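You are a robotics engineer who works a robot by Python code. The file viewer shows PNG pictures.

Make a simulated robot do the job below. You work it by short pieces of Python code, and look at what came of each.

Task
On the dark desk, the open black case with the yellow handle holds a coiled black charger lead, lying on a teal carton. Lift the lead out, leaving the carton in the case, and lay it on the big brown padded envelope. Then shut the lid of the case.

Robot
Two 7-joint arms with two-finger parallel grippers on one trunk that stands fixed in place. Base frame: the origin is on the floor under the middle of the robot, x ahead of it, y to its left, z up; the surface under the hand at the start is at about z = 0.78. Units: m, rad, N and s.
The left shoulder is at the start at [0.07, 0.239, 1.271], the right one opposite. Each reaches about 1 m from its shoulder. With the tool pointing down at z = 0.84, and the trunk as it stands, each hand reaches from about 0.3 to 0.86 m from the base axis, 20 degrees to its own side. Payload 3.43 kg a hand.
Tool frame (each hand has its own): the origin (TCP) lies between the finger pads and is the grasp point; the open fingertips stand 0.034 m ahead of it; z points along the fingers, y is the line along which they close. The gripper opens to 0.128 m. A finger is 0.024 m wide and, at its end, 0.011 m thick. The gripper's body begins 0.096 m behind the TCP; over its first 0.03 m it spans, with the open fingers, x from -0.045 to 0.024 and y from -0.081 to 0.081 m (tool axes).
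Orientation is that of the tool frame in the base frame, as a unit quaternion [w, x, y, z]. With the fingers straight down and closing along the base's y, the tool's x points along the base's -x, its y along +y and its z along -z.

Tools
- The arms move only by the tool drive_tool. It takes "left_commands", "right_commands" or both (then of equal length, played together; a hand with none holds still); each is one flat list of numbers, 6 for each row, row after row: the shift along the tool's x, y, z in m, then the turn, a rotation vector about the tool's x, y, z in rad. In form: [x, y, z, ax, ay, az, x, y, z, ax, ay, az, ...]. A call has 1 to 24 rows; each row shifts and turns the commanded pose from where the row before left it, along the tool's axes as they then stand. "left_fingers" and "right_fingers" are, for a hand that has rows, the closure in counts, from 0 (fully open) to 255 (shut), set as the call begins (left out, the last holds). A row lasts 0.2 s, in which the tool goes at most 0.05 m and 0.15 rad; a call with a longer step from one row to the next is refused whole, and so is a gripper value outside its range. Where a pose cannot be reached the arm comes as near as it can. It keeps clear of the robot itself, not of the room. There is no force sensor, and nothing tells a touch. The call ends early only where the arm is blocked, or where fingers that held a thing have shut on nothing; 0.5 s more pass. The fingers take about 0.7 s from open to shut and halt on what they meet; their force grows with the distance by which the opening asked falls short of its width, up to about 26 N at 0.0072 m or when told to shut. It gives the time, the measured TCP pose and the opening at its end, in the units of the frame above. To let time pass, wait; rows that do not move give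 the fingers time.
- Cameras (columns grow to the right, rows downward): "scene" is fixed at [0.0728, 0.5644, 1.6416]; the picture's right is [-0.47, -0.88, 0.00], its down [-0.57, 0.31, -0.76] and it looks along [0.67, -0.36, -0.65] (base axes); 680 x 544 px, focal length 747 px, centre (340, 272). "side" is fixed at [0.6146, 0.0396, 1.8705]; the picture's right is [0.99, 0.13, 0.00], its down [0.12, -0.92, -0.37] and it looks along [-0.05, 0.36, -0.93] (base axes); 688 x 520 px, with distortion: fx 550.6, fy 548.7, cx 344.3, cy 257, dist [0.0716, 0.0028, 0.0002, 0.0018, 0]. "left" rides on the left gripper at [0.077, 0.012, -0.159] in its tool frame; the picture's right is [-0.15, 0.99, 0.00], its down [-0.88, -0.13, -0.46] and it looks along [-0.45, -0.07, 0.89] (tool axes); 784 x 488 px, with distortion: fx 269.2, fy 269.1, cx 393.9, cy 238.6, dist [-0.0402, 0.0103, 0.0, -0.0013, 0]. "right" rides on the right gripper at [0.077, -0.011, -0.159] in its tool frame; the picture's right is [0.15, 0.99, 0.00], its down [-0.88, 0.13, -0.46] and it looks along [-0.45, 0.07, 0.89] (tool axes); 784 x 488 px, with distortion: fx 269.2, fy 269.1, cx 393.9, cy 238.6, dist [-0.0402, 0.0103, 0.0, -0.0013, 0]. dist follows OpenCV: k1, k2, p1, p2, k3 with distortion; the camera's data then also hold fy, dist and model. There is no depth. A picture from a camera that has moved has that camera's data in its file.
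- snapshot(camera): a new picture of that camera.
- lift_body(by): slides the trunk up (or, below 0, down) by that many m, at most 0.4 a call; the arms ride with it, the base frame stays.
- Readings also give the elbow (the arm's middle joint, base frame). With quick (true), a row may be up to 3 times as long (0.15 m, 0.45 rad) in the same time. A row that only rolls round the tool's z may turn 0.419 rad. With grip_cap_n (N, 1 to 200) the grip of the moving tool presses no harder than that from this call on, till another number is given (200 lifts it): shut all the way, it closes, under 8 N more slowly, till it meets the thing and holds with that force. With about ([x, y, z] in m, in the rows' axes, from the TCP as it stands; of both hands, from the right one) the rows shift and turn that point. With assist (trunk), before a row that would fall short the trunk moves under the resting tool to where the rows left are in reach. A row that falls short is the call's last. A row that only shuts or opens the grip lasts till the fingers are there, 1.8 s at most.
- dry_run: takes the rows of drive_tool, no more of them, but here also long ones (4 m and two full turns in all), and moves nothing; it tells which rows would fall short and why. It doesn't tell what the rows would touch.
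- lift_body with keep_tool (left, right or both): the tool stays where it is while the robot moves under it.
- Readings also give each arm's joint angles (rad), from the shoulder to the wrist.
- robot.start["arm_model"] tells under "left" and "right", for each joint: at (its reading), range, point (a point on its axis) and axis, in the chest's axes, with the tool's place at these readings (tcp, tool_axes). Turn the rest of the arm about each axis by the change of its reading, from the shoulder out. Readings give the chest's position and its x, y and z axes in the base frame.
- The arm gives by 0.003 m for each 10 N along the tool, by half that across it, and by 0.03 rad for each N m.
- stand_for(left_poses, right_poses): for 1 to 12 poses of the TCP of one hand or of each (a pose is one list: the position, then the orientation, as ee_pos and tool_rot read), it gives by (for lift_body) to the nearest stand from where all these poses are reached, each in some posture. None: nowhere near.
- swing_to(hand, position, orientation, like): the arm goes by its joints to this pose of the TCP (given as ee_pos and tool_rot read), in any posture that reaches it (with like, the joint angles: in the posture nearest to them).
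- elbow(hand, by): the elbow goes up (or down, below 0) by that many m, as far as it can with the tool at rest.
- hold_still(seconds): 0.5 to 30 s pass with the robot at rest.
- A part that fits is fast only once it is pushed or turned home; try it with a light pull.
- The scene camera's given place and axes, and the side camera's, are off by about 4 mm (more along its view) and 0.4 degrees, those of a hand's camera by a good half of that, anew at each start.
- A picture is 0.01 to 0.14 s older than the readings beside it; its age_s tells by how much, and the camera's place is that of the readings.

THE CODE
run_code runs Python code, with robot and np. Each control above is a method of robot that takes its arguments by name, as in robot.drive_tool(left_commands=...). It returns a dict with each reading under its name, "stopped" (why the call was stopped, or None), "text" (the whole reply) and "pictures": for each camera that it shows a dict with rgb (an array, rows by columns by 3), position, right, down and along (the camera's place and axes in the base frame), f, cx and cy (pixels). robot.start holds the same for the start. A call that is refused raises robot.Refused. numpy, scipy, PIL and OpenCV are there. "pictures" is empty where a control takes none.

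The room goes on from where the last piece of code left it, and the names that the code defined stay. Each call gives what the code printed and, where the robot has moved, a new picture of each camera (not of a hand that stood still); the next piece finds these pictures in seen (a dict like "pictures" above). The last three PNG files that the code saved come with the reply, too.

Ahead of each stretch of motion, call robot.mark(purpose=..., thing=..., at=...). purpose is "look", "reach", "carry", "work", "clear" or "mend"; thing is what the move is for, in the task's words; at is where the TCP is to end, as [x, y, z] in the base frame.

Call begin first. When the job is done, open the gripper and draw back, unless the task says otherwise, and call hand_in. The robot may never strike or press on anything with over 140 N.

Request:
begin()

```text
The code runs in /workdir/runs/start0.
time_s: 0.0
left_ee_pos: [0.4292, 0.566, 1.2581]
left_tool_rot: [-0.001, 0.0, 1.0, 0.0]
left_grip_width: 0.1282
left_joint angles: [0.028, 1.976, 0.192, 1.806, 2.016, -1.674, 0.293]
left_elbow: [0.0972, 0.63, 1.4476]
right_ee_pos: [0.6029, 0.0071, 1.2613]
right_tool_rot: [-0.001, 0.0, 1.0, -0.002]
right_grip_width: 0.1278
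right_joint angles: [1.95, 0.213, -1.524, 1.424, -1.22, 1.744, -1.892]
right_elbow: [0.4642, -0.2987, 1.4291]
trunk travel left (down, up): [-0.752, 0.188]
chest position: [0.0044, 0.0025, 1.2711]
chest axes: [[1.0, 0.0, -0.0034], [0.0, 1.0, -0.002], [0.0034, 0.002, 1.0]]
at 0 s; pictures: scene, right, left, side
```

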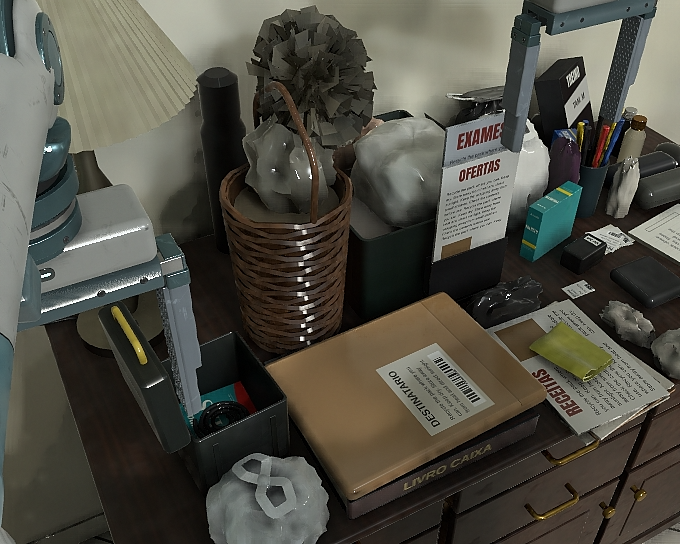

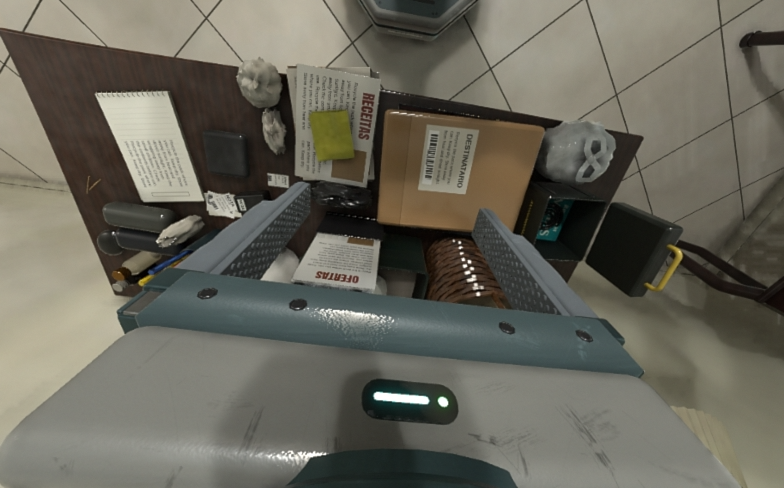

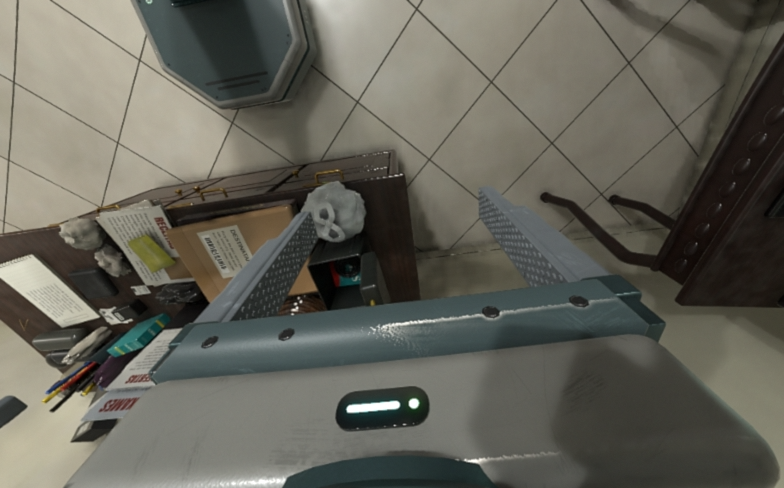

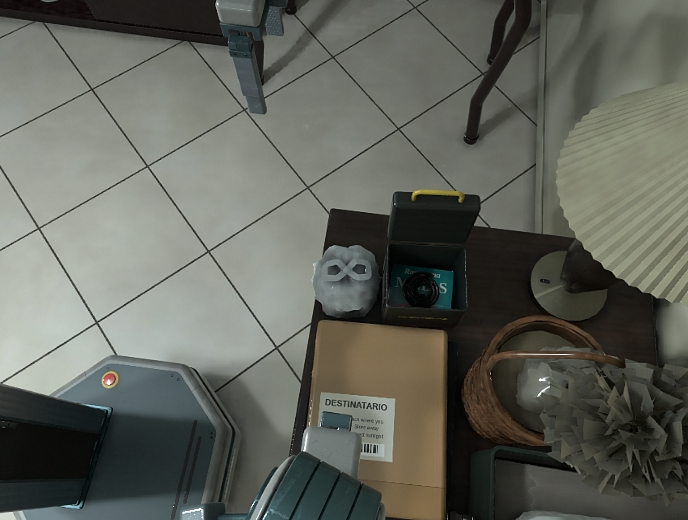

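```python
import cv2
from PIL import Image
S=robot.start
print(S.keys())
P=S['pictures']
for k,v in P.items():
    print(k,{a:b for a,b in v.items() if a!='rgb'})
print(S['arm_model'])
def crop(p,box,sc,name,gain=1.0):
    im=p['rgb'][box[1]:box[3],box[0]:box[2]]
    im=cv2.resize(im,None,fx=sc,fy=sc,interpolation=cv2.INTER_CUBIC)
    im=(255*(im/255.)**(1/gain)).astype(np.uint8)
    Image.fromarray(im).save(name)
crop(P['side'],(300,170,500,350),5,'a.png',1.7)
crop(P['scene'],(80,280,340,544),4,'b.png',1.7)
crop(P['right'],(500,110,700,310),5,'c.png',1.7)
```

```text
dict_keys(['stopped', 'text', 'time_s', 'left_ee_pos', 'left_tool_rot', 'left_grip_width', 'left_joint angles', 'left_elbow', 'right_ee_pos', 'right_tool_rot', 'right_grip_width', 'right_joint angles', 'right_elbow', 'trunk travel left (down, up)', 'chest position', 'chest axes', 'pictures', 'arm_model'])
scene {'position': array([0.0728, 0.5644, 1.6416]), 'right': array([-0.4717, -0.8818,  0.    ]), 'down': array([-0.5729,  0.3065, -0.7602]), 'along': array([ 0.6703, -0.3586, -0.6497]), 'f': 747.3, 'cx': 340.0, 'cy': 272.0, 'age_s': 0.022}
right {'position': array([ 0.5258, -0.0032,  1.4219]), 'right': array([-0.145 ,  0.9895, -0.0028]), 'down': array([0.8807, 0.1303, 0.4554]), 'along': array([ 0.451 ,  0.0635, -0.8902]), 'f': 269.2, 'cx': 393.9, 'cy': 238.6, 'fy': 269.1, 'dist': array([-0.0402,  0.0103,  0.    , -0.0013,  0.    ]), 'model': 'radial', 'age_s': 0.042}
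left {'position': array([0.353 , 0.5779, 1.4169]), 'right': array([0.1469, 0.9891, 0.    ]), 'down': array([ 0.8802, -0.1307,  0.4562]), 'along': array([ 0.4513, -0.067 , -0.8898]), 'f': 269.2, 'cx': 393.9, 'cy': 238.6, 'fy': 269.1, 'dist': array([-0.0402,  0.0103,  0.    , -0.0013,  0.    ]), 'model': 'radial', 'age_s': 0.022}
side {'position': array([0.6146, 0.0396, 1.8705]), 'right': array([0.9911, 0.1334, 0.    ]), 'down': array([ 0.124 , -0.9215, -0.3681]), 'along': array([-0.0491,  0.3648, -0.9298]), 'f': 550.6, 'cx': 344.3, 'cy': 257.0, 'fy': 548.7, 'dist': array([0.0716, 0.0028, 0.0002, 0.0018, 0.    ]), 'model': 'radial', 'age_s': 0.027}
{'left': {'at': [0.02775, 1.97571, 0.19251, 1.80676, 2.01655, -1.67429, 0.29374], 'range': [[-1.15192, 2.96706], [-0.40143, 2.56563], [-2.56563, 2.56563], [0.03491, 2.51327], [-2.86234, 2.86234], [-2.00713, 2.00713], [-3.00197, 3.00197]], 'point': [[0.0656, 0.1608, 0.0009], [0.0656, 0.2369, 0.0011], [0.0641, 0.3549, 0.0519], [0.0922, 0.6279, 0.1772], [0.2018, 0.6254, 0.203], [0.4195, 0.5594, 0.2277], [0.4199, 0.5596, 0.1727]], 'axis': [[0.0, -1.0, -0.002], [0.9995, -0.0001, 0.0311], [0.0123, -0.9184, -0.3955], [0.2193, 0.3884, -0.895], [-0.9514, 0.2883, -0.1079], [-0.2896, -0.9571, -0.0047], [-0.0058, -0.0031, 1.0]], 'slides': [False, False, False, False, False, False, False], 'tcp': [0.4209, 0.5601, -0.0083], 'tool_axes': [[-1.0, 0.0001, -0.0058], [0.0001, 1.0, 0.0031], [0.0058, 0.0031, -1.0]]}, 'right': {'at': [1.95006, 0.21345, -1.5242, 1.42367, -1.22016, 1.74341, -1.89159], 'range': [[-1.15192, 2.96706], [-0.40143, 2.56563], [-2.56563, 2.56563], [0.03491, 2.51327], [-2.86234, 2.86234], [-2.00713, 2.00713], [-3.00197, 3.00197]], 'point': [[0.0656, -0.1658, 0.0003], [0.0656, -0.242, 0.0001], [0.1822, -0.2693, 0.047], [0.4599,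 -0.3012, 0.1603], [0.5217, -0.2121, 0.1905], [0.5926, 0.0018, 0.2308], [0.5929, 0.0019, 0.1758]], 'axis': [[0.0, -1.0, -0.002], [0.3735, 0.0018, -0.9276], [0.9066, -0.2126, 0.3646], [-0.3822, -0.0473, 0.9229], [0.3099, 0.9343, 0.1762], [-0.9489, 0.3156, -0.0046], [0.0059, 0.0029, -1.0]], 'slides': [False, False, False, False, False, False, False], 'tcp': [0.594, 0.0025, -0.0052], 'tool_axes': [[-1.0, 0.0003, -0.0059], [0.0002, 1.0, 0.0029], [0.0059, 0.0029, -1.0]]}}
at 0 s; pictures: a.png, b.png, c.png
```

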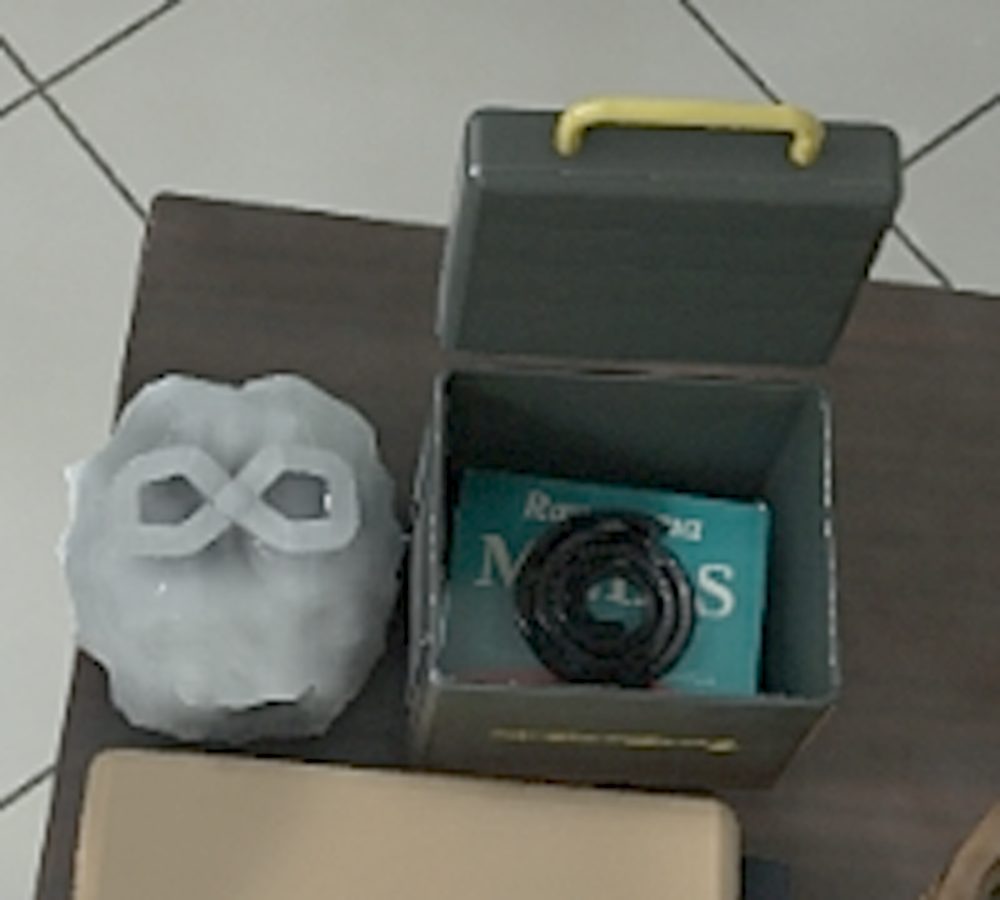

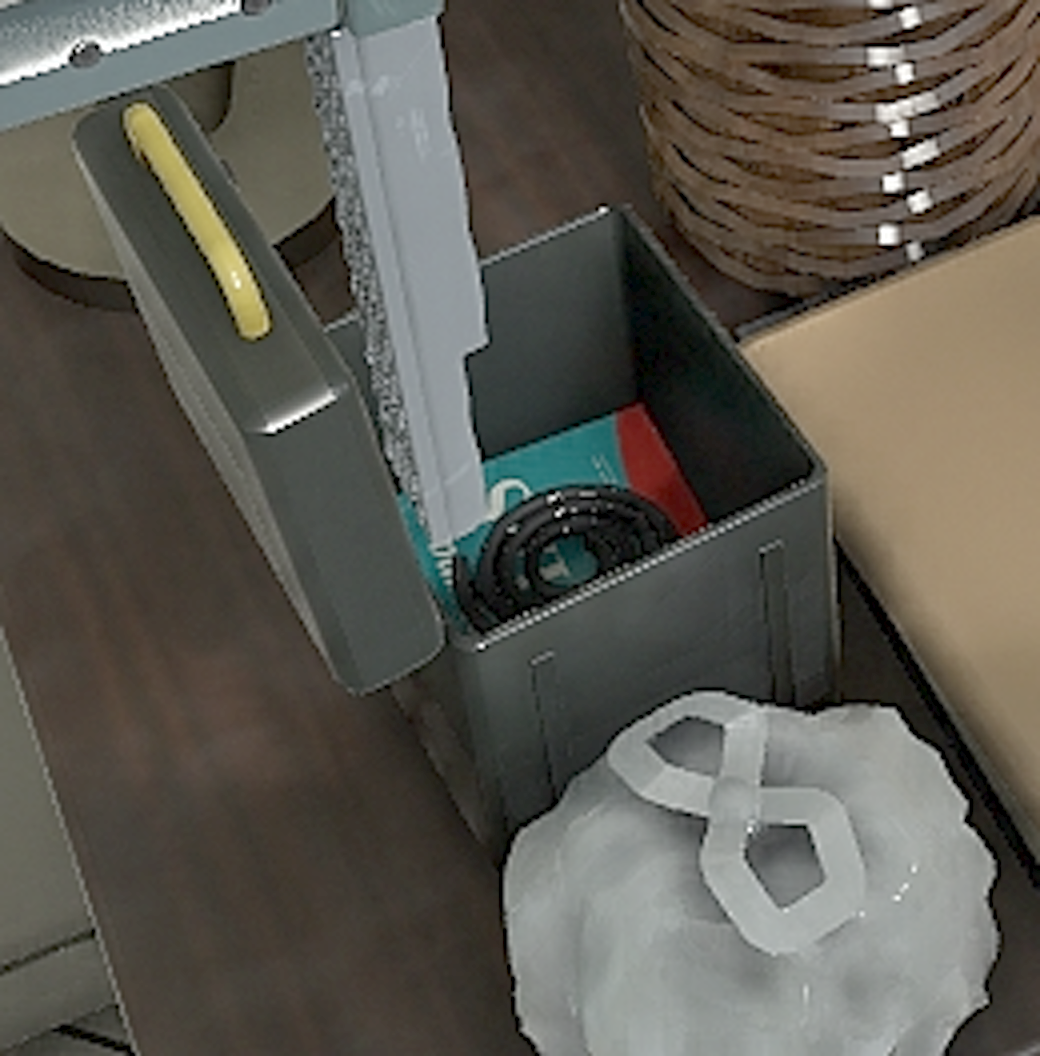

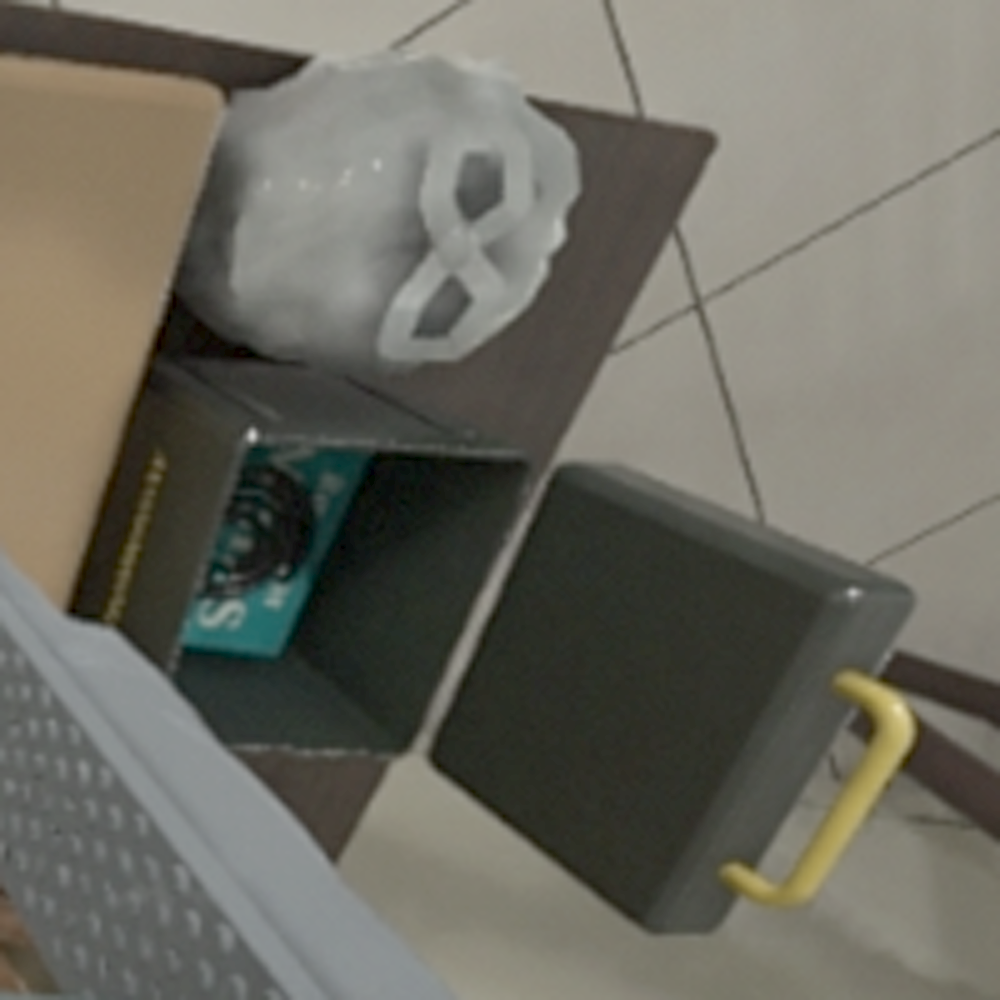

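```python
from scipy.spatial.transform import Rotation as Rot
np.set_printoptions(precision=4,suppress=True,linewidth=150)
def Kd(p):
    K=np.array([[p['f'],0,p['cx']],[0,p.get('fy',p['f']),p['cy']],[0,0,1.]])
    return K,np.array(p.get('dist',np.zeros(5)),float)
def ray(p,uv):
    K,d=Kd(p)
    n=cv2.undistortPoints(np.array([[uv]],float),K,d)[0,0]
    v=n[0]*p['right']+n[1]*p['down']+p['along']
    return np.array(p['position']),v/np.linalg.norm(v)
def proj(p,X):
    X=np.atleast_2d(X).astype(float)
    K,d=Kd(p)
    R=np.array([p['right'],p['down'],p['along']])
    c=(X-p['position'])@R.T
    return cv2.projectPoints(c,np.zeros(3),np.zeros(3),K,d)[0][:,0]
def tri(obs):
    A=np.zeros((3,3));b=np.zeros(3);rs=[]
    for p,uv in obs:
        o,v=ray(p,uv);M=np.eye(3)-np.outer(v,v);A+=M;b+=M@o;rs.append((o,M))
    X=np.linalg.solve(A,b)
    return X,np.array([np.linalg.norm(M@(X-o)) for o,M in rs])
def onz(p,uv,z):
    o,v=ray(p,uv);return o+v*(z-o[2])/v[2]
sd=lambda x,y:(P['side'],(300+(x+.5)/5-.5,170+(y+.5)/5-.5))
sc=lambda x,y:(P['scene'],(80+(x+.5)/4-.5,280+(y+.5)/4-.5))
rt=lambda x,y:(P['right'],(500+(x+.5)/5-.5,110+(y+.5)/5-.5))
pts={
'rim near-right(-x,-y)':[sd(430,682),sc(826,470),rt(250,435)],
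'rim far-right':[sd(836,702),sc(615,205)],
'rim near-left':[sd(440,372),sc(470,650),rt(535,455)],
'rim far-left':[sd(828,383),rt(410,755)],
'lid top near inner':[sd(472,173),sc(340,392),rt(850,594)],
'handle near foot':[sd(567,150),sc(257,332),rt(843,682)],
'handle far foot':[sd(803,158),rt(730,877)],
'bag knot':[sd(235,497),sc(735,800),rt(463,248)],
'coil c':[sd(610,597),sc(567,560)],
'S':[sd(715,592),sc(508,497),rt(220,615)],
'desk corner':[sd(155,195),rt(718,133)],
'env corner':[sd(92,752),rt(222,88)],
}
for k,o in pts.items(): print(k,*tri(o))
crop(P['left'],(290,170,430,320),7,'a.png',1.7)
crop(P['side'],(280,150,688,520),3,'b.png',1.5)
crop(P['scene'],(0,0,680,544),2,'c.png',1.4)
```

```text
rim near-right(-x,-y) [0.6496 0.3331 0.9037] [0.0014 0.0008 0.0021]
rim far-right [0.7974 0.3466 0.8997] [0.0006 0.0006]
rim near-left [0.6397 0.4569 0.9014] [0.0022 0.0006 0.002 ]
rim far-left [0.7877 0.477  0.8939] [0.002 0.002]
lid top near inner [0.6402 0.4772 1.028 ] [0.0012 0.0006 0.001 ]
handle near foot [0.6706 0.4904 1.0304] [0.0019 0.0006 0.0017]
handle far foot [0.7507 0.4963 1.0328] [0.001 0.001]
bag knot [0.5676 0.4032 0.8802] [0.0025 0.0007 0.0023]
coil c [0.7211 0.4028 0.8217] [0.0006 0.0006]
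S [0.7611 0.4111 0.8175] [0.0025 0.0018 0.0012]
desk corner [0.5072 0.5862 0.764 ] [0.003 0.003]
env corner [0.525  0.3124 0.8228] [0.001 0.001]
at 0 s; pictures: a.png, b.png, c.png
```

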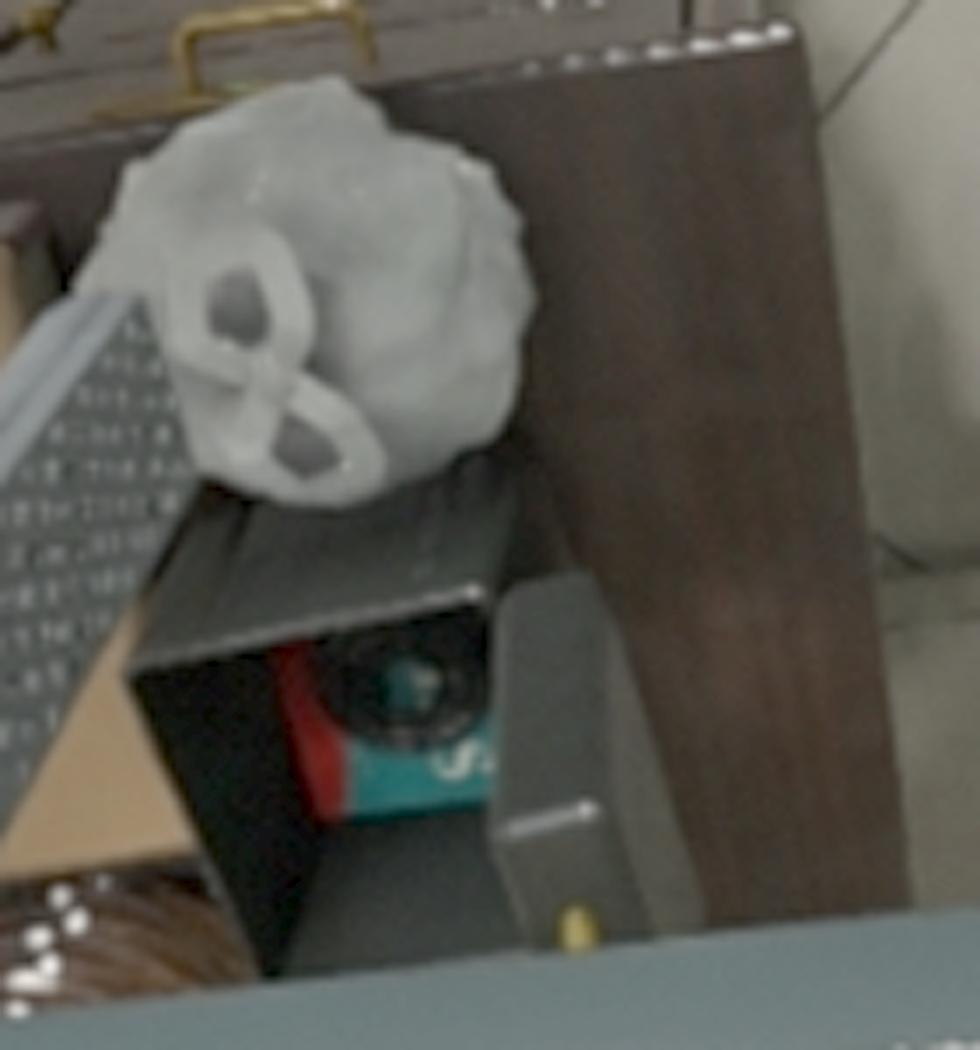

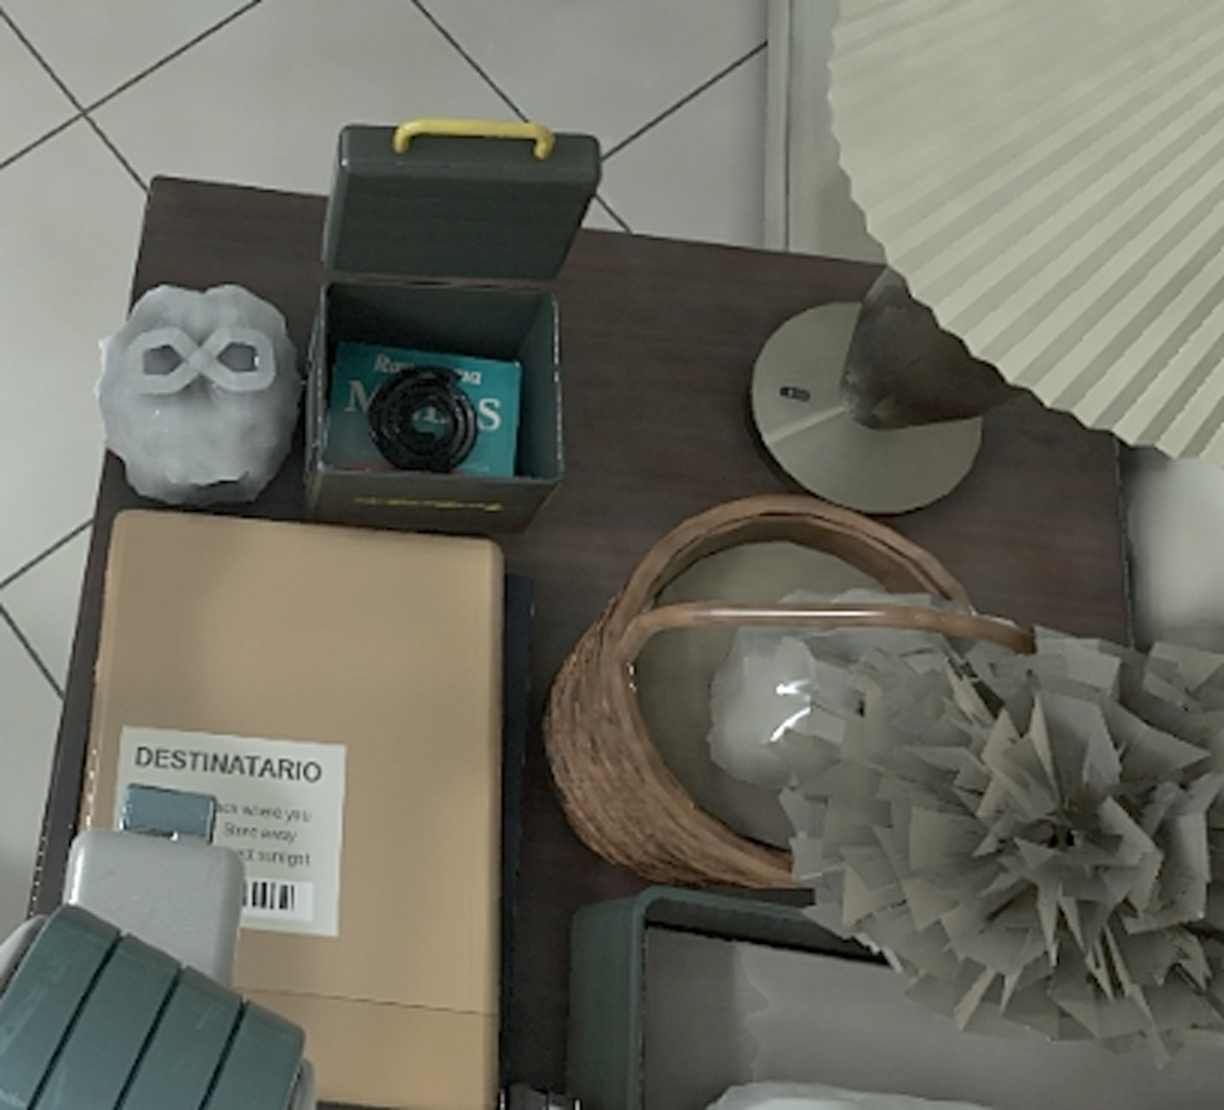

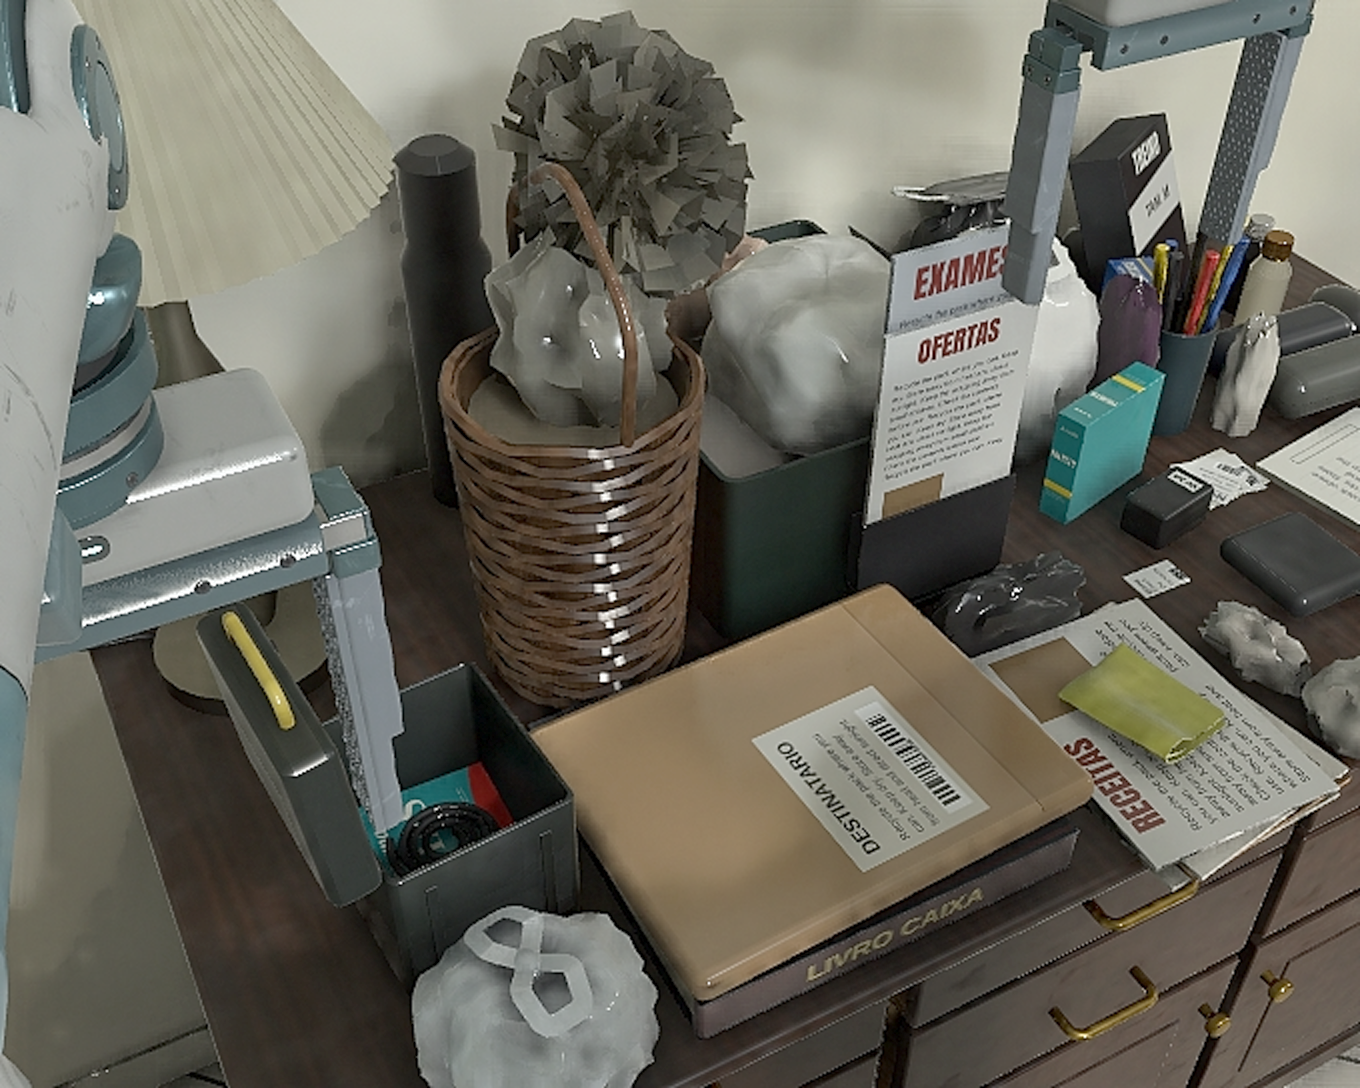

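```python
from scipy.optimize import least_squares
from scipy.spatial.transform import Slerp
lf=lambda x,y:(P['left'],(290+(x+.5)/7-.5,170+(y+.5)/7-.5))
print('rim nr',*tri([sd(430,682),sc(826,470),rt(250,435),lf(128,672)]))
print('rim nl',*tri([sd(440,372),sc(470,650),rt(535,455),lf(482,592)]))
print('S',*tri([sd(715,592),sc(508,497),rt(220,615),lf(462,762)]))
print('coil',*tri([sd(610,597),sc(567,560),lf(410,682)]))
print('handle near bend',*tri([sd(580,113),sc(238,282),rt(900,722)]))
print('handle far bend',*tri([sd(808,122),sc(137,117),rt(790,893)]))
for uv in [(516,600),(697,605),(607,510),(607,688)]: print(onz(*sd(*uv),0.825))
# lamp shade rim
o1=[(P['side'],(280+x/3,150+y/3)) for x,y in [(835,10),(830,70),(850,180),(890,270),(960,350),(1050,410),(1160,450)]]
o2=[(P['scene'],(x/2,y/2)) for x,y in [(395,165),(370,215),(300,262),(220,292),(145,305)]]
f=lambda q:[np.linalg.norm(onz(p,uv,q[2])[:2]-q[:2])-q[3] for p,uv in o1+o2]
r=least_squares(f,[1.05,.47,1.2,.2]);print('shade',r.x,r.fun)
print('env',[onz(P['scene'],(x/2,y/2),0.825) for x,y in [(530,735),(885,585),(1092,785),(700,990)]])
print('label',*tri([(P['side'],(280+122/3,150+727/3)),(P['scene'],(863/2,871/2))]),*tri([(P['side'],(280+346/3,150+745/3)),(P['scene'],(752/2,741/2))]))
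def q2R(q): return Rot.from_quat([q[1],q[2],q[3],q[0]])
def R2q(R): q=R.as_quat(); return [q[3],q[0],q[1],q[2]]
R0=Rot.from_matrix(np.diag([-1.,1,-1]))
def Rz(d): return Rot.from_euler('z',d,degrees=True)
def rows(p,R,poses):
    out=[];p=np.array(p,float)
    for p2,R2 in poses:
        out+=list(R.inv().apply(np.array(p2)-p))+list((R.inv()*R2).as_rotvec());p=np.array(p2,float);R=R2
    return [float(x) for x in out]
def bez(cp,t):
    cp=[np.array(c,float) for c in cp]
    while len(cp)>1: cp=[a*(1-t)+b*t for a,b in zip(cp[:-1],cp[1:])]
    return cp[0]
def stat(rw):
    a=np.array(rw).reshape(-1,6);print(len(a),'rows, max',np.linalg.norm(a[:,:3],axis=1).max(),np.linalg.norm(a[:,3:],axis=1).max())
p0=np.array(S['left_ee_pos']);Rs=q2R(S['left_tool_rot'])
Rg=Rz(95)*R0
hov=np.array([0.719,0.402,0.975])
N=18;poses=[]
sl=Slerp([0,1],Rot.concatenate([Rs,Rg]))
for i in range(1,N+1):
    t=i/N
    poses.append((bez([p0,[0.60,0.44,1.25],[0.719,0.39,1.20],hov],t),sl(min(1,i/13))))
    print(poses[-1][0])
rw=rows(p0,Rs,poses);stat(rw)
print(robot.dry_run(left_commands=rw)['text'])
```

```text
rim nr [0.6507 0.3341 0.9027] [0.0004 0.0014 0.003  0.003 ]
rim nl [0.6397 0.4564 0.9023] [0.0021 0.0006 0.0023 0.001 ]
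S [0.7615 0.4115 0.8171] [0.0021 0.0022 0.0014 0.0009]
coil [0.7207 0.4024 0.8221] [0.001  0.0003 0.0008]
handle near bend [0.6725 0.4928 1.0509] [0.0015 0.0021 0.0012]
handle far bend [0.7463 0.4993 1.0514] [0.003  0.0008 0.0034]
[0.6842 0.3959 0.825 ]
[0.7555 0.4035 0.825 ]
[0.7169 0.4389 0.825 ]
[0.723  0.3643 0.825 ]
shade [1.0109 0.455  1.197  0.1595] [ 0.0026 -0.0009 -0.0036 -0.0009  0.0002 -0.0005 -0.0023  0.0024  0.0022  0.0011  0.0013 -0.0017]
env [array([0.7774, 0.3119, 0.825 ]), array([ 0.7912, -0.0094,  0.825 ]), array([ 0.5464, -0.0195,  0.825 ]), array([0.5321, 0.3045, 0.825 ])]
label [0.5521 0.1729 0.8402] [0.0012 0.0012] [0.6873 0.1799 0.8386] [0.0025 0.0025]
[0.4572 0.5457 1.2563]
[0.4841 0.5268 1.2537]
[0.51   0.5093 1.2499]
[0.5347 0.4931 1.245 ]
[0.5581 0.4783 1.2388]
[0.5802 0.4648 1.2311]
[0.601  0.4527 1.2218]
[0.6203 0.4418 1.2108]
[0.6381 0.4323 1.1979]
[0.6544 0.424  1.183 ]
[0.669  0.417  1.1659]
[0.6818 0.4112 1.1466]
[0.6929 0.4067 1.1248]
[0.7021 0.4033 1.1005]
[0.7094 0.4012 1.0735]
[0.7147 0.4003 1.0437]
[0.7179 0.4006 1.0109]
[0.719 0.402 0.975]
18 rows, max 0.03594720157575257 0.12754336197883942
left hand would fall short: row 18 (row 18: joint 1, 2 at its end (1 is at the shoulder); short by 0.032 m and 0.0 rad; another posture of the arm reaches the last pose; with assist the robot looks for a place from which the rows are in reach)
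at 0 s; pictures: scene, side
```

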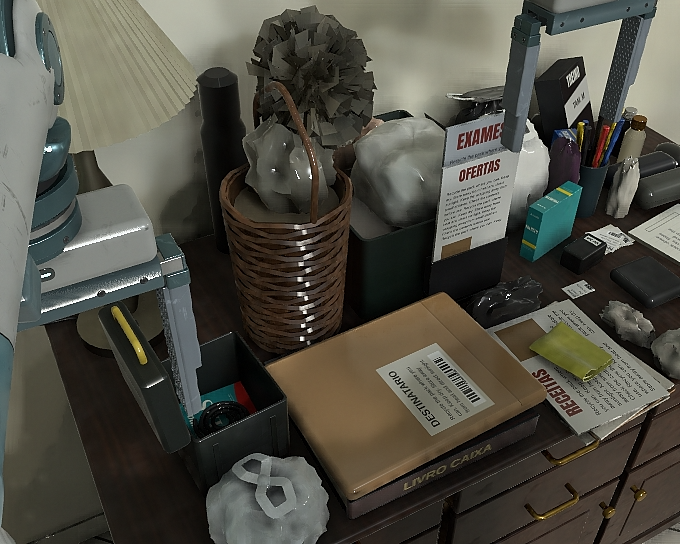

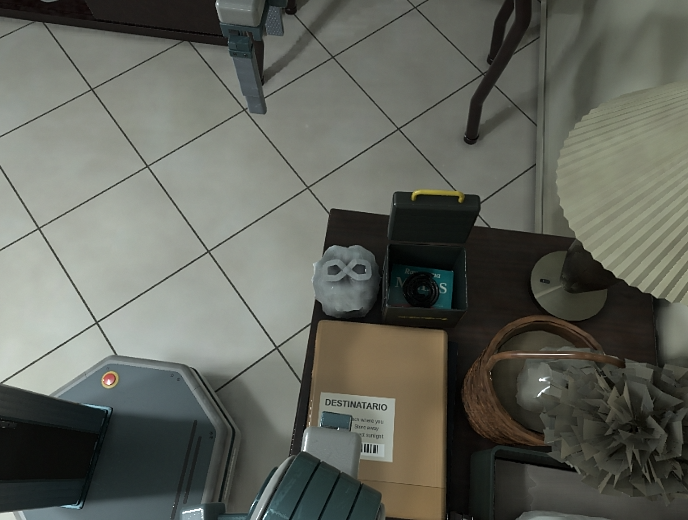

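```python
AM=S['arm_model']['left'];CP=np.array(S['chest position']);CA=np.array(S['chest axes'])
lo,hi=np.array(AM['range']).T
def fk(q):
    R=np.eye(3);t=np.zeros(3);pts=[]
    for i in range(7):
        pt=np.array(AM['point'][i]);ax=np.array(AM['axis'][i]);ax/=np.linalg.norm(ax)
        pts.append(R@pt+t)
        Ri=Rot.from_rotvec(ax*(q[i]-AM['at'][i])).as_matrix()
        t=t+R@(pt-Ri@pt);R=R@Ri
    p=R@np.array(AM['tcp'])+t;Rt=R@np.array(AM['tool_axes']).T
    return CP+CA.T@p,Rot.from_matrix(CA.T@Rt),CP+np.array(pts)@CA
q0=np.array(S['left_joint angles'])
print(fk(q0)[0],fk(q0)[2])
def ik(p,R,qi,q2=None,w=0.003):
    def f(q):
        a,b,_=fk(q)
        r=list(a-p)+list(0.3*(b*R.inv()).as_rotvec())+list(w*(q-qi))
        if q2 is not None: r.append(0.1*(q[1]-q2))
        return r
    r=least_squares(f,np.clip(qi,lo+.01,hi-.01),bounds=(lo,hi))
    return r.x,np.linalg.norm(r.fun[:6])
for p in [[0.66,0.41,1.17],[0.719,0.402,1.12],[0.719,0.402,0.975],[0.72,0.402,0.853],[0.67,0.2,0.875]]:
    print(p)
    for q2 in [0.3,0.6,0.9,1.1]:
        q,e=ik(np.array(p),Rg,np.array([1.7,q2,1.4,1.2,1.4,-1.6,1.5]),q2)
        print('  ',q,round(e,4),fk(q)[2][3])
```

```text
[0.4254 0.563  1.2604] [[0.07   0.1633 1.2715]
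 [0.07   0.2394 1.2715]
 [0.0687 0.3575 1.3221]
 [0.0972 0.6307 1.4468]
 [0.2068 0.6284 1.4723]
 [0.4247 0.5626 1.4964]
 [0.4249 0.5627 1.4414]]
[0.66, 0.41, 1.17]
   [ 1.5232  0.8012 -1.0923  1.3503  1.4352 -2.0071  2.1706] 0.0132 [0.3892 0.5269 1.2713]
   [ 1.5135  0.8207 -1.0801  1.3828  1.4405 -2.0071  2.1822] 0.0057 [0.3835 0.5332 1.2689]
   [ 1.6508  0.8745 -1.3266  1.4092  1.5731 -1.8788  2.1996] 0.0008 [0.3675 0.5478 1.3032]
   [ 1.7739  0.902  -1.5342  1.4321  1.669  -1.7692  2.2009] 0.0061 [0.3549 0.5553 1.3314]
[0.719, 0.402, 1.12]
   [ 1.3875  0.6385 -0.8897  1.1184  1.1599 -2.0071  1.9965] 0.0108 [0.4268 0.4743 1.2262]
   [ 1.3807  0.6655 -0.8962  1.1677  1.1852 -2.0071  2.0226] 0.002 [0.4202 0.4839 1.2248]
   [ 1.6717  0.7716 -1.5145  1.2033  1.5923 -1.7058  2.0934] 0.0044 [0.3979 0.5148 1.3065]
   [ 1.6885  0.7925 -1.5468  1.2363  1.6117 -1.6783  2.1055] 0.0104 [0.3916 0.5216 1.3103]
[0.719, 0.402, 0.975]
   [ 0.9941  0.4802 -0.3926  1.1587  0.6605 -2.0071  1.7986] 0.0084 [0.4098 0.4262 1.0864]
   [ 1.0551  0.5966 -0.6401  1.1927  0.9111 -1.9217  1.9298] 0.0001 [0.4007 0.4639 1.114 ]
   [ 1.4476  0.7776 -1.513   1.2157  1.4977 -1.5046  2.096 ] 0.0042 [0.3958 0.5168 1.233 ]
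   [ 1.4644  0.7983 -1.5468  1.2481  1.5149 -1.4769  2.1093] 0.0101 [0.3906 0.5234 1.238 ]
[0.72, 0.402, 0.853]
   [ 0.8202  0.2997 -0.0693  1.0617  0.2677 -1.8829  1.5677] 0.0001 [0.392  0.3636 1.0156]
   [ 0.9707  0.5945 -0.8008  1.0627  0.9529 -1.6464  1.9087] 0.0002 [0.3865 0.4599 1.0824]
   [ 1.276   0.7237 -1.529   1.1033  1.4397 -1.3217  2.049 ] 0.0064 [0.3982 0.4986 1.1732]
   [ 1.2844  0.7458 -1.5498  1.1407  1.4472 -1.3008  2.0665] 0.0125 [0.3932 0.5061 1.177 ]
[0.67, 0.2, 0.875]
   [ 0.7985  0.298  -0.5743  1.4351  0.6574 -1.9771  2.2015] 0.0001 [0.3862 0.3482 1.0017]
   [ 1.2399  0.5576 -1.4518  1.4402  1.3005 -1.4741  2.5369] 0.0013 [0.4312 0.4386 1.1515]
   [ 1.2978  0.5863 -1.5535  1.474   1.3541 -1.3972  2.5609] 0.0095 [0.4311 0.4493 1.1709]
   [ 1.3006  0.6031 -1.5597  1.4956  1.355  -1.3828  2.5669] 0.015 [0.4279 0.4555 1.1727]
at 0 s; pictures: none, as the robot has not moved
```

```python
for tgt in ([0.719,0.395,1.10],[0.719,0.395,1.03]):
    qh,e=ik(np.array(tgt),Rg,np.array([1.6,0.77,-1.45,1.2,1.55,-1.7,2.1]));print(qh,e)
    for t in np.linspace(0,1,11):
        p,R,pt=fk(q0+(qh-q0)*t);print(round(t,1),p,R.apply([0,0,1]),pt[3])
# lid arc
u=Rz(5).apply([1,0,0]);v=Rz(5).apply([0,1,0]);Z=np.array([0,0,1.])
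H=np.array([0.713,0.469,0.903]);hb=np.array([0.7095,0.496,1.051])
q=qh.copy()
for a in np.linspace(0,98,8):
    R=Rot.from_rotvec(u*np.radians(a*0.4))*Rg
    p=H+Rot.from_rotvec(u*np.radians(a)).apply(hb-H)-R.apply([0,0,.025])
    q,e=ik(p,R,q);print(round(a),p,q,round(e,4),fk(q)[2][3],fk(q)[2][5])
```

```text
[ 1.6105  0.754  -1.4547  1.1991  1.5457 -1.7147  2.1032] 9.236979506929142e-07
0.0 [0.4254 0.563  1.2604] [ 0.0029  0.0017 -1.    ] [0.0972 0.6307 1.4468]
0.1 [0.4196 0.6016 1.2249] [ 0.0376 -0.0896 -0.9953] [0.0798 0.6506 1.3959]
0.2 [0.4239 0.6226 1.1802] [ 0.0596 -0.1781 -0.9822] [0.0788 0.663  1.3427]
0.3 [0.4404 0.6257 1.1329] [ 0.0658 -0.2573 -0.9641] [0.094  0.6679 1.2924]
0.4 [0.4687 0.612  1.0894] [ 0.0555 -0.3197 -0.9459] [0.124  0.6651 1.2495]
0.5 [0.5062 0.5846 1.0552] [ 0.0311 -0.3573 -0.9335] [0.1657 0.6548 1.218 ]
0.6 [0.5493 0.5475 1.0339] [-0.0012 -0.3629 -0.9318] [0.2155 0.6374 1.2009]
0.7 [0.5946 0.5056 1.0273] [-0.0316 -0.3309 -0.9431] [0.2688 0.6135 1.1997]
0.8 [0.639  0.4637 1.036 ] [-0.0482 -0.2586 -0.9648] [0.3208 0.5836 1.2148]
0.9 [0.6809 0.4259 1.0601] [-0.0401 -0.1467 -0.9884] [0.3672 0.5485 1.2452]
1.0 [0.719 0.395 1.1  ] [ 0. -0. -1.] [0.404  0.509  1.2885]
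[ 1.5124  0.7629 -1.4743  1.2156  1.5117 -1.6085  2.1079] 4.505912130567656e-06
0.0 [0.4254 0.563  1.2604] [ 0.0029  0.0017 -1.    ] [0.0972 0.6307 1.4468]
0.1 [0.4212 0.6017 1.2209] [ 0.0365 -0.0872 -0.9955] [0.0809 0.6505 1.396 ]
0.2 [0.4262 0.6232 1.1723] [ 0.0575 -0.1719 -0.9834] [0.08   0.6629 1.3431]
0.3 [0.4422 0.6268 1.1205] [ 0.0632 -0.2469 -0.967 ] [0.0941 0.6679 1.2925]
0.4 [0.4691 0.6136 1.0717] [ 0.0532 -0.3057 -0.9506] [0.1222 0.6652 1.2484]
0.5 [0.5047 0.5864 1.031 ] [ 0.0298 -0.3412 -0.9395] [0.1618 0.6552 1.2144]
0.6 [0.546  0.5493 1.0021] [-0.0012 -0.3466 -0.938 ] [0.2094 0.6382 1.1933]
0.7 [0.59   0.5071 0.9868] [-0.0306 -0.3164 -0.9481] [0.2614 0.6147 1.1869]
0.8 [0.6343 0.4647 0.9861] [-0.0471 -0.2477 -0.9677] [0.3134 0.5853 1.1957]
0.9 [0.6775 0.4263 1.0003] [-0.0396 -0.1408 -0.9892] [0.3614 0.5507 1.219 ]
1.0 [0.719 0.395 1.03 ] [-0. -0. -1.] [0.4017 0.5119 1.2552]
0 [0.7095 0.496  1.076 ] [ 1.5811  0.8538 -1.4629  1.087   1.5228 -1.6762  1.8894] 0.0 [0.3759 0.541  1.2781] [0.7093 0.496  1.312 ]
14 [0.7129 0.4571 1.0781] [ 1.5974  0.8038 -1.4972  1.1747  1.4636 -1.7062  2.019 ] 0.0 [0.3905 0.5253 1.2824] [0.7148 0.4342 1.3129]
28 [0.7163 0.4188 1.071 ] [ 1.6     0.7379 -1.5352  1.2305  1.4074 -1.7359  2.1328] 0.0 [0.4087 0.5035 1.2825] [0.7201 0.3731 1.3025]
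42 [0.7194 0.3832 1.0551] [ 1.589   0.6613 -1.5774  1.2556  1.3524 -1.7623  2.2294] 0.0 [0.428  0.4767 1.2777] [0.7252 0.3153 1.2811]
56 [0.7221 0.3523 1.0314] [ 1.5653  0.5788 -1.624   1.2509  1.2974 -1.7836  2.3071] 0.0 [0.4464 0.4465 1.2677] [0.7298 0.2628 1.2496]
70 [0.7242 0.3279 1.0013] [ 1.5305  0.4949 -1.6747  1.2174  1.2418 -1.7978  2.3649] 0.0 [0.4619 0.4143 1.2523] [0.7337 0.2176 1.2097]
84 [0.7257 0.3113 0.9663] [ 1.486   0.4127 -1.729   1.1562  1.1857 -1.8035  2.4022] 0.0 [0.4734 0.3817 1.232 ] [0.7369 0.1813 1.163 ]
98 [0.7264 0.3034 0.9287] [ 1.4335  0.3345 -1.7861  1.0683  1.1297 -1.7992  2.4194] 0.0 [0.4802 0.35   1.2077] [0.7392 0.1548 1.1117]
at 0 s; pictures: none, as the robot has not moved
```

```python
tgt=np.array([0.70,0.395,1.19])
qh,e=ik(tgt,Rg,np.array([1.75,0.77,-1.45,1.2,1.6,-1.8,2.1]));print(qh,e)
zs=[]
for t in np.linspace(0,1,11):
    p,R,pt=fk(q0+(qh-q0)*t);tips=p+R.apply([[0,.075,.034],[0,-.075,.034]]);zs.append(tips[:,2].min());print(round(t,1),p,tips.ravel())
if min(zs)>1.065:
    robot.mark(purpose="reach",thing="coiled black charger lead",at=[0.72,0.402,0.853])
    r=robot.swing_to(hand="left",position=list(tgt),orientation=R2q(Rg),like=[float(x) for x in qh]);print(r['text'])
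```

```text
[ 1.7535  0.7631 -1.4592  1.2174  1.6145 -1.8391  2.1258] 1.936378031360815e-06
0.0 [0.4254 0.563  1.2604] [0.4255 0.638  1.2265 0.4255 0.488  1.2262]
0.1 [0.4168 0.6001 1.2298] [0.3971 0.6686 1.1885 0.4389 0.5253 1.2034]
0.2 [0.4195 0.6195 1.1904] [0.384  0.6765 1.1428 0.4591 0.5499 1.1714]
0.3 [0.4358 0.6209 1.1494] [0.388  0.6645 1.0984 0.488  0.5589 1.135 ]
0.4 [0.4646 0.6061 1.1136] [0.4075 0.6371 1.063  0.5254 0.5522 1.1003]
0.5 [0.5028 0.5782 1.0885] [0.4386 0.599  1.0414 0.569  0.5318 1.0727]
0.6 [0.5463 0.5414 1.0777] [0.4767 0.5548 1.0358 0.6155 0.5021 1.0568]
0.7 [0.5906 0.5006 1.0825] [0.5172 0.5087 1.046  0.6616 0.4689 1.0553]
0.8 [0.6325 0.4602 1.103 ] [0.5569 0.4639 1.0707 0.7047 0.4381 1.07  ]
0.9 [0.6696 0.4241 1.1389] [0.5933 0.4231 1.1078 0.743  0.4148 1.1028]
1.0 [0.7   0.395 1.19 ] [0.6253 0.3885 1.156  0.7747 0.4015 1.156 ]
at 0 s; pictures: none, as the robot has not moved
```

```python
G=np.array([[x,y,z] for x in(-.012,.012) for y in(-.081,.081) for z in(.034,-.01,-.05,-.096)]+[[x,y,z] for x in(-.045,.03) for y in(-.081,0,.081) for z in(-.096,-.15)])
def dbox(X,a,b): return np.linalg.norm(np.maximum(0,np.maximum(np.array(a)-X,X-np.array(b))),axis=1).min()
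def clear(p,R):
    X=p+R.apply(G)
    return min(dbox(X,[.635,.46,.9],[.79,.525,1.035]),dbox(X,[.665,.485,1.03],[.755,.505,1.057]),dbox(X,[.5,.33,.7],[.8,.475,.905]))
res=[]
for x in (0.58,0.62,0.66,0.70):
  for y in (0.34,0.39):
    for z in (1.05,1.10,1.15):
      for q3 in (-1.1,-1.5,-1.9):
        t_=np.array([x,y,z])
        f=lambda q:list(fk(q)[0]-t_)+list(.3*(fk(q)[1]*Rg.inv()).as_rotvec())+[.1*(q[2]-q3)]
        rr=least_squares(f,qh,bounds=(lo,hi));q=rr.x
        if rr.cost>1e-7: continue
        path=[fk(q0+(q-q0)*t) for t in np.linspace(0,1,21)]
        sink=z-min(a[0][2] for a in path);c=min(clear(a[0],a[1]) for a in path)
        if c>0.03: print(t_,q3,'sink %.3f clear %.3f'%(sink,c),q)
```

```text
[0.58 0.34 1.05] -1.1 sink 0.015 clear 0.039 [ 1.2682  0.9284 -1.1     1.8421  1.4535 -1.8339  2.5139]
[0.58 0.34 1.05] -1.5 sink 0.017 clear 0.046 [ 1.5486  0.9739 -1.5     1.842   1.5728 -1.6246  2.5261]
[0.58 0.34 1.05] -1.9 sink 0.024 clear 0.059 [ 1.8332  0.9526 -1.9     1.842   1.6871 -1.4217  2.5141]
[0.58 0.34 1.1 ] -1.1 sink 0.030 clear 0.047 [ 1.3674  0.9217 -1.1     1.8285  1.5271 -1.8986  2.5287]
[0.58 0.34 1.1 ] -1.5 sink 0.033 clear 0.056 [ 1.6463  0.9673 -1.5     1.8284  1.6465 -1.6881  2.5253]
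[0.58 0.34 1.1 ] -1.9 sink 0.041 clear 0.071 [ 1.9293  0.946  -1.9     1.8283  1.7626 -1.4859  2.4981]
[0.58 0.34 1.15] -1.1 sink 0.050 clear 0.056 [ 1.4668  0.9067 -1.1     1.7976  1.5953 -1.9637  2.5387]
[0.58 0.34 1.15] -1.5 sink 0.055 clear 0.064 [ 1.742   0.9527 -1.5     1.7975  1.7167 -1.7523  2.5199]
[0.58 0.34 1.15] -1.9 sink 0.063 clear 0.078 [ 2.0214  0.9311 -1.9     1.7974  1.8362 -1.5508  2.4778]
[0.58 0.39 1.05] -1.9 sink 0.023 clear 0.039 [ 1.8346  1.0311 -1.9     1.7986  1.6798 -1.4423  2.3965]
[0.58 0.39 1.1 ] -1.5 sink 0.030 clear 0.031 [ 1.646   1.0429 -1.5     1.7851  1.6371 -1.6951  2.4059]
[0.58 0.39 1.1 ] -1.9 sink 0.040 clear 0.052 [ 1.9306  1.0238 -1.9     1.785   1.7471 -1.5141  2.3838]
[0.58 0.39 1.15] -1.1 sink 0.044 clear 0.048 [ 1.4653  0.9855 -1.1     1.7543  1.5825 -1.9575  2.4155]
[0.58 0.39 1.15] -1.5 sink 0.051 clear 0.049 [ 1.7418  1.0268 -1.5     1.7542  1.6994 -1.7672  2.4016]
[0.58 0.39 1.15] -1.9 sink 0.062 clear 0.059 [ 2.0224  1.0074 -1.9     1.7542  1.813  -1.5855  2.3673]
[0.62 0.34 1.05] -1.9 sink 0.033 clear 0.040 [ 1.8168  0.8826 -1.9     1.6959  1.7094 -1.4163  2.4352]
[0.62 0.34 1.1 ] -1.5 sink 0.043 clear 0.034 [ 1.6403  0.8981 -1.5     1.6824  1.6281 -1.6901  2.4475]
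[0.62 0.34 1.1 ] -1.9 sink 0.051 clear 0.051 [ 1.9059  0.8762 -1.9     1.6823  1.7748 -1.4813  2.4201]
[0.62 0.34 1.15] -1.1 sink 0.060 clear 0.032 [ 1.4721  0.8367 -1.1     1.6515  1.5332 -1.9716  2.4497]
[0.62 0.34 1.15] -1.5 sink 0.065 clear 0.041 [ 1.7295  0.8835 -1.5     1.6515  1.6884 -1.7547  2.4407]
[0.62 0.34 1.15] -1.9 sink 0.075 clear 0.058 [ 1.9912  0.8615 -1.9     1.6514  1.8389 -1.5472  2.4001]
[0.62 0.39 1.1 ] -1.9 sink 0.050 clear 0.033 [ 1.9058  0.947  -1.9     1.6389  1.7603 -1.5049  2.3119]
[0.62 0.39 1.15] -1.1 sink 0.055 clear 0.030 [ 1.4726  0.9083 -1.1     1.608   1.5209 -1.9653  2.3336]
[0.62 0.39 1.15] -1.9 sink 0.074 clear 0.039 [ 1.9909  0.931  -1.9     1.6079  1.8172 -1.576   2.2947]
[0.66 0.34 1.15] -1.9 sink 0.088 clear 0.040 [ 1.9606  0.7865 -1.9     1.492   1.8454 -1.5474  2.3153]
at 0 s; pictures: none, as the robot has not moved
```

```python
tgt=np.array([0.58,0.37,1.125])
qh,e=ik(tgt,Rg,np.array([1.72,1.0,-1.55,1.79,1.68,-1.71,2.45]));print(qh,e)
path=[fk(q0+(qh-q0)*t) for t in np.linspace(0,1,21)]
print(tgt[2]-min(a[0][2] for a in path),min(clear(a[0],a[1]) for a in path))
robot.mark(purpose="reach",thing="coiled black charger lead",at=[0.72,0.402,0.853])
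r=robot.swing_to(hand="left",position=[float(x) for x in tgt],orientation=[float(x) for x in R2q(Rg)],like=[float(x) for x in qh]);print(r['text'])
```

```text
[ 1.7249  1.0081 -1.5431  1.7912  1.6864 -1.7066  2.4504] 3.6714336889447413e-07
0.04199996353635349 0.047179155135147206
time_s: 5.8
left_ee_pos: [0.5786, 0.3697, 1.1245]
left_tool_rot: [0.0, 0.736, -0.677, 0.001]
left_grip_width: 0.1282
left_joint angles: [1.691, 1.014, -1.485, 1.813, 1.676, -1.733, 2.466]
left_elbow: [0.3241, 0.587, 1.3033]
right_ee_pos: [0.6025, 0.007, 1.2614]
right_tool_rot: [-0.001, 0.0, 1.0, -0.002]
right_grip_width: 0.1278
right_joint angles: [1.955, 0.213, -1.527, 1.426, -1.216, 1.742, -1.888]
right_elbow: [0.4651, -0.2965, 1.4326]
trunk travel left (down, up): [-0.752, 0.188]
chest position: [0.0053, 0.0013, 1.2704]
chest axes: [[1.0, 0.0, -0.0043], [0.0, 1.0, -0.0015], [0.0043, 0.0015, 1.0]]
at 6 s; pictures: scene, left, side
```

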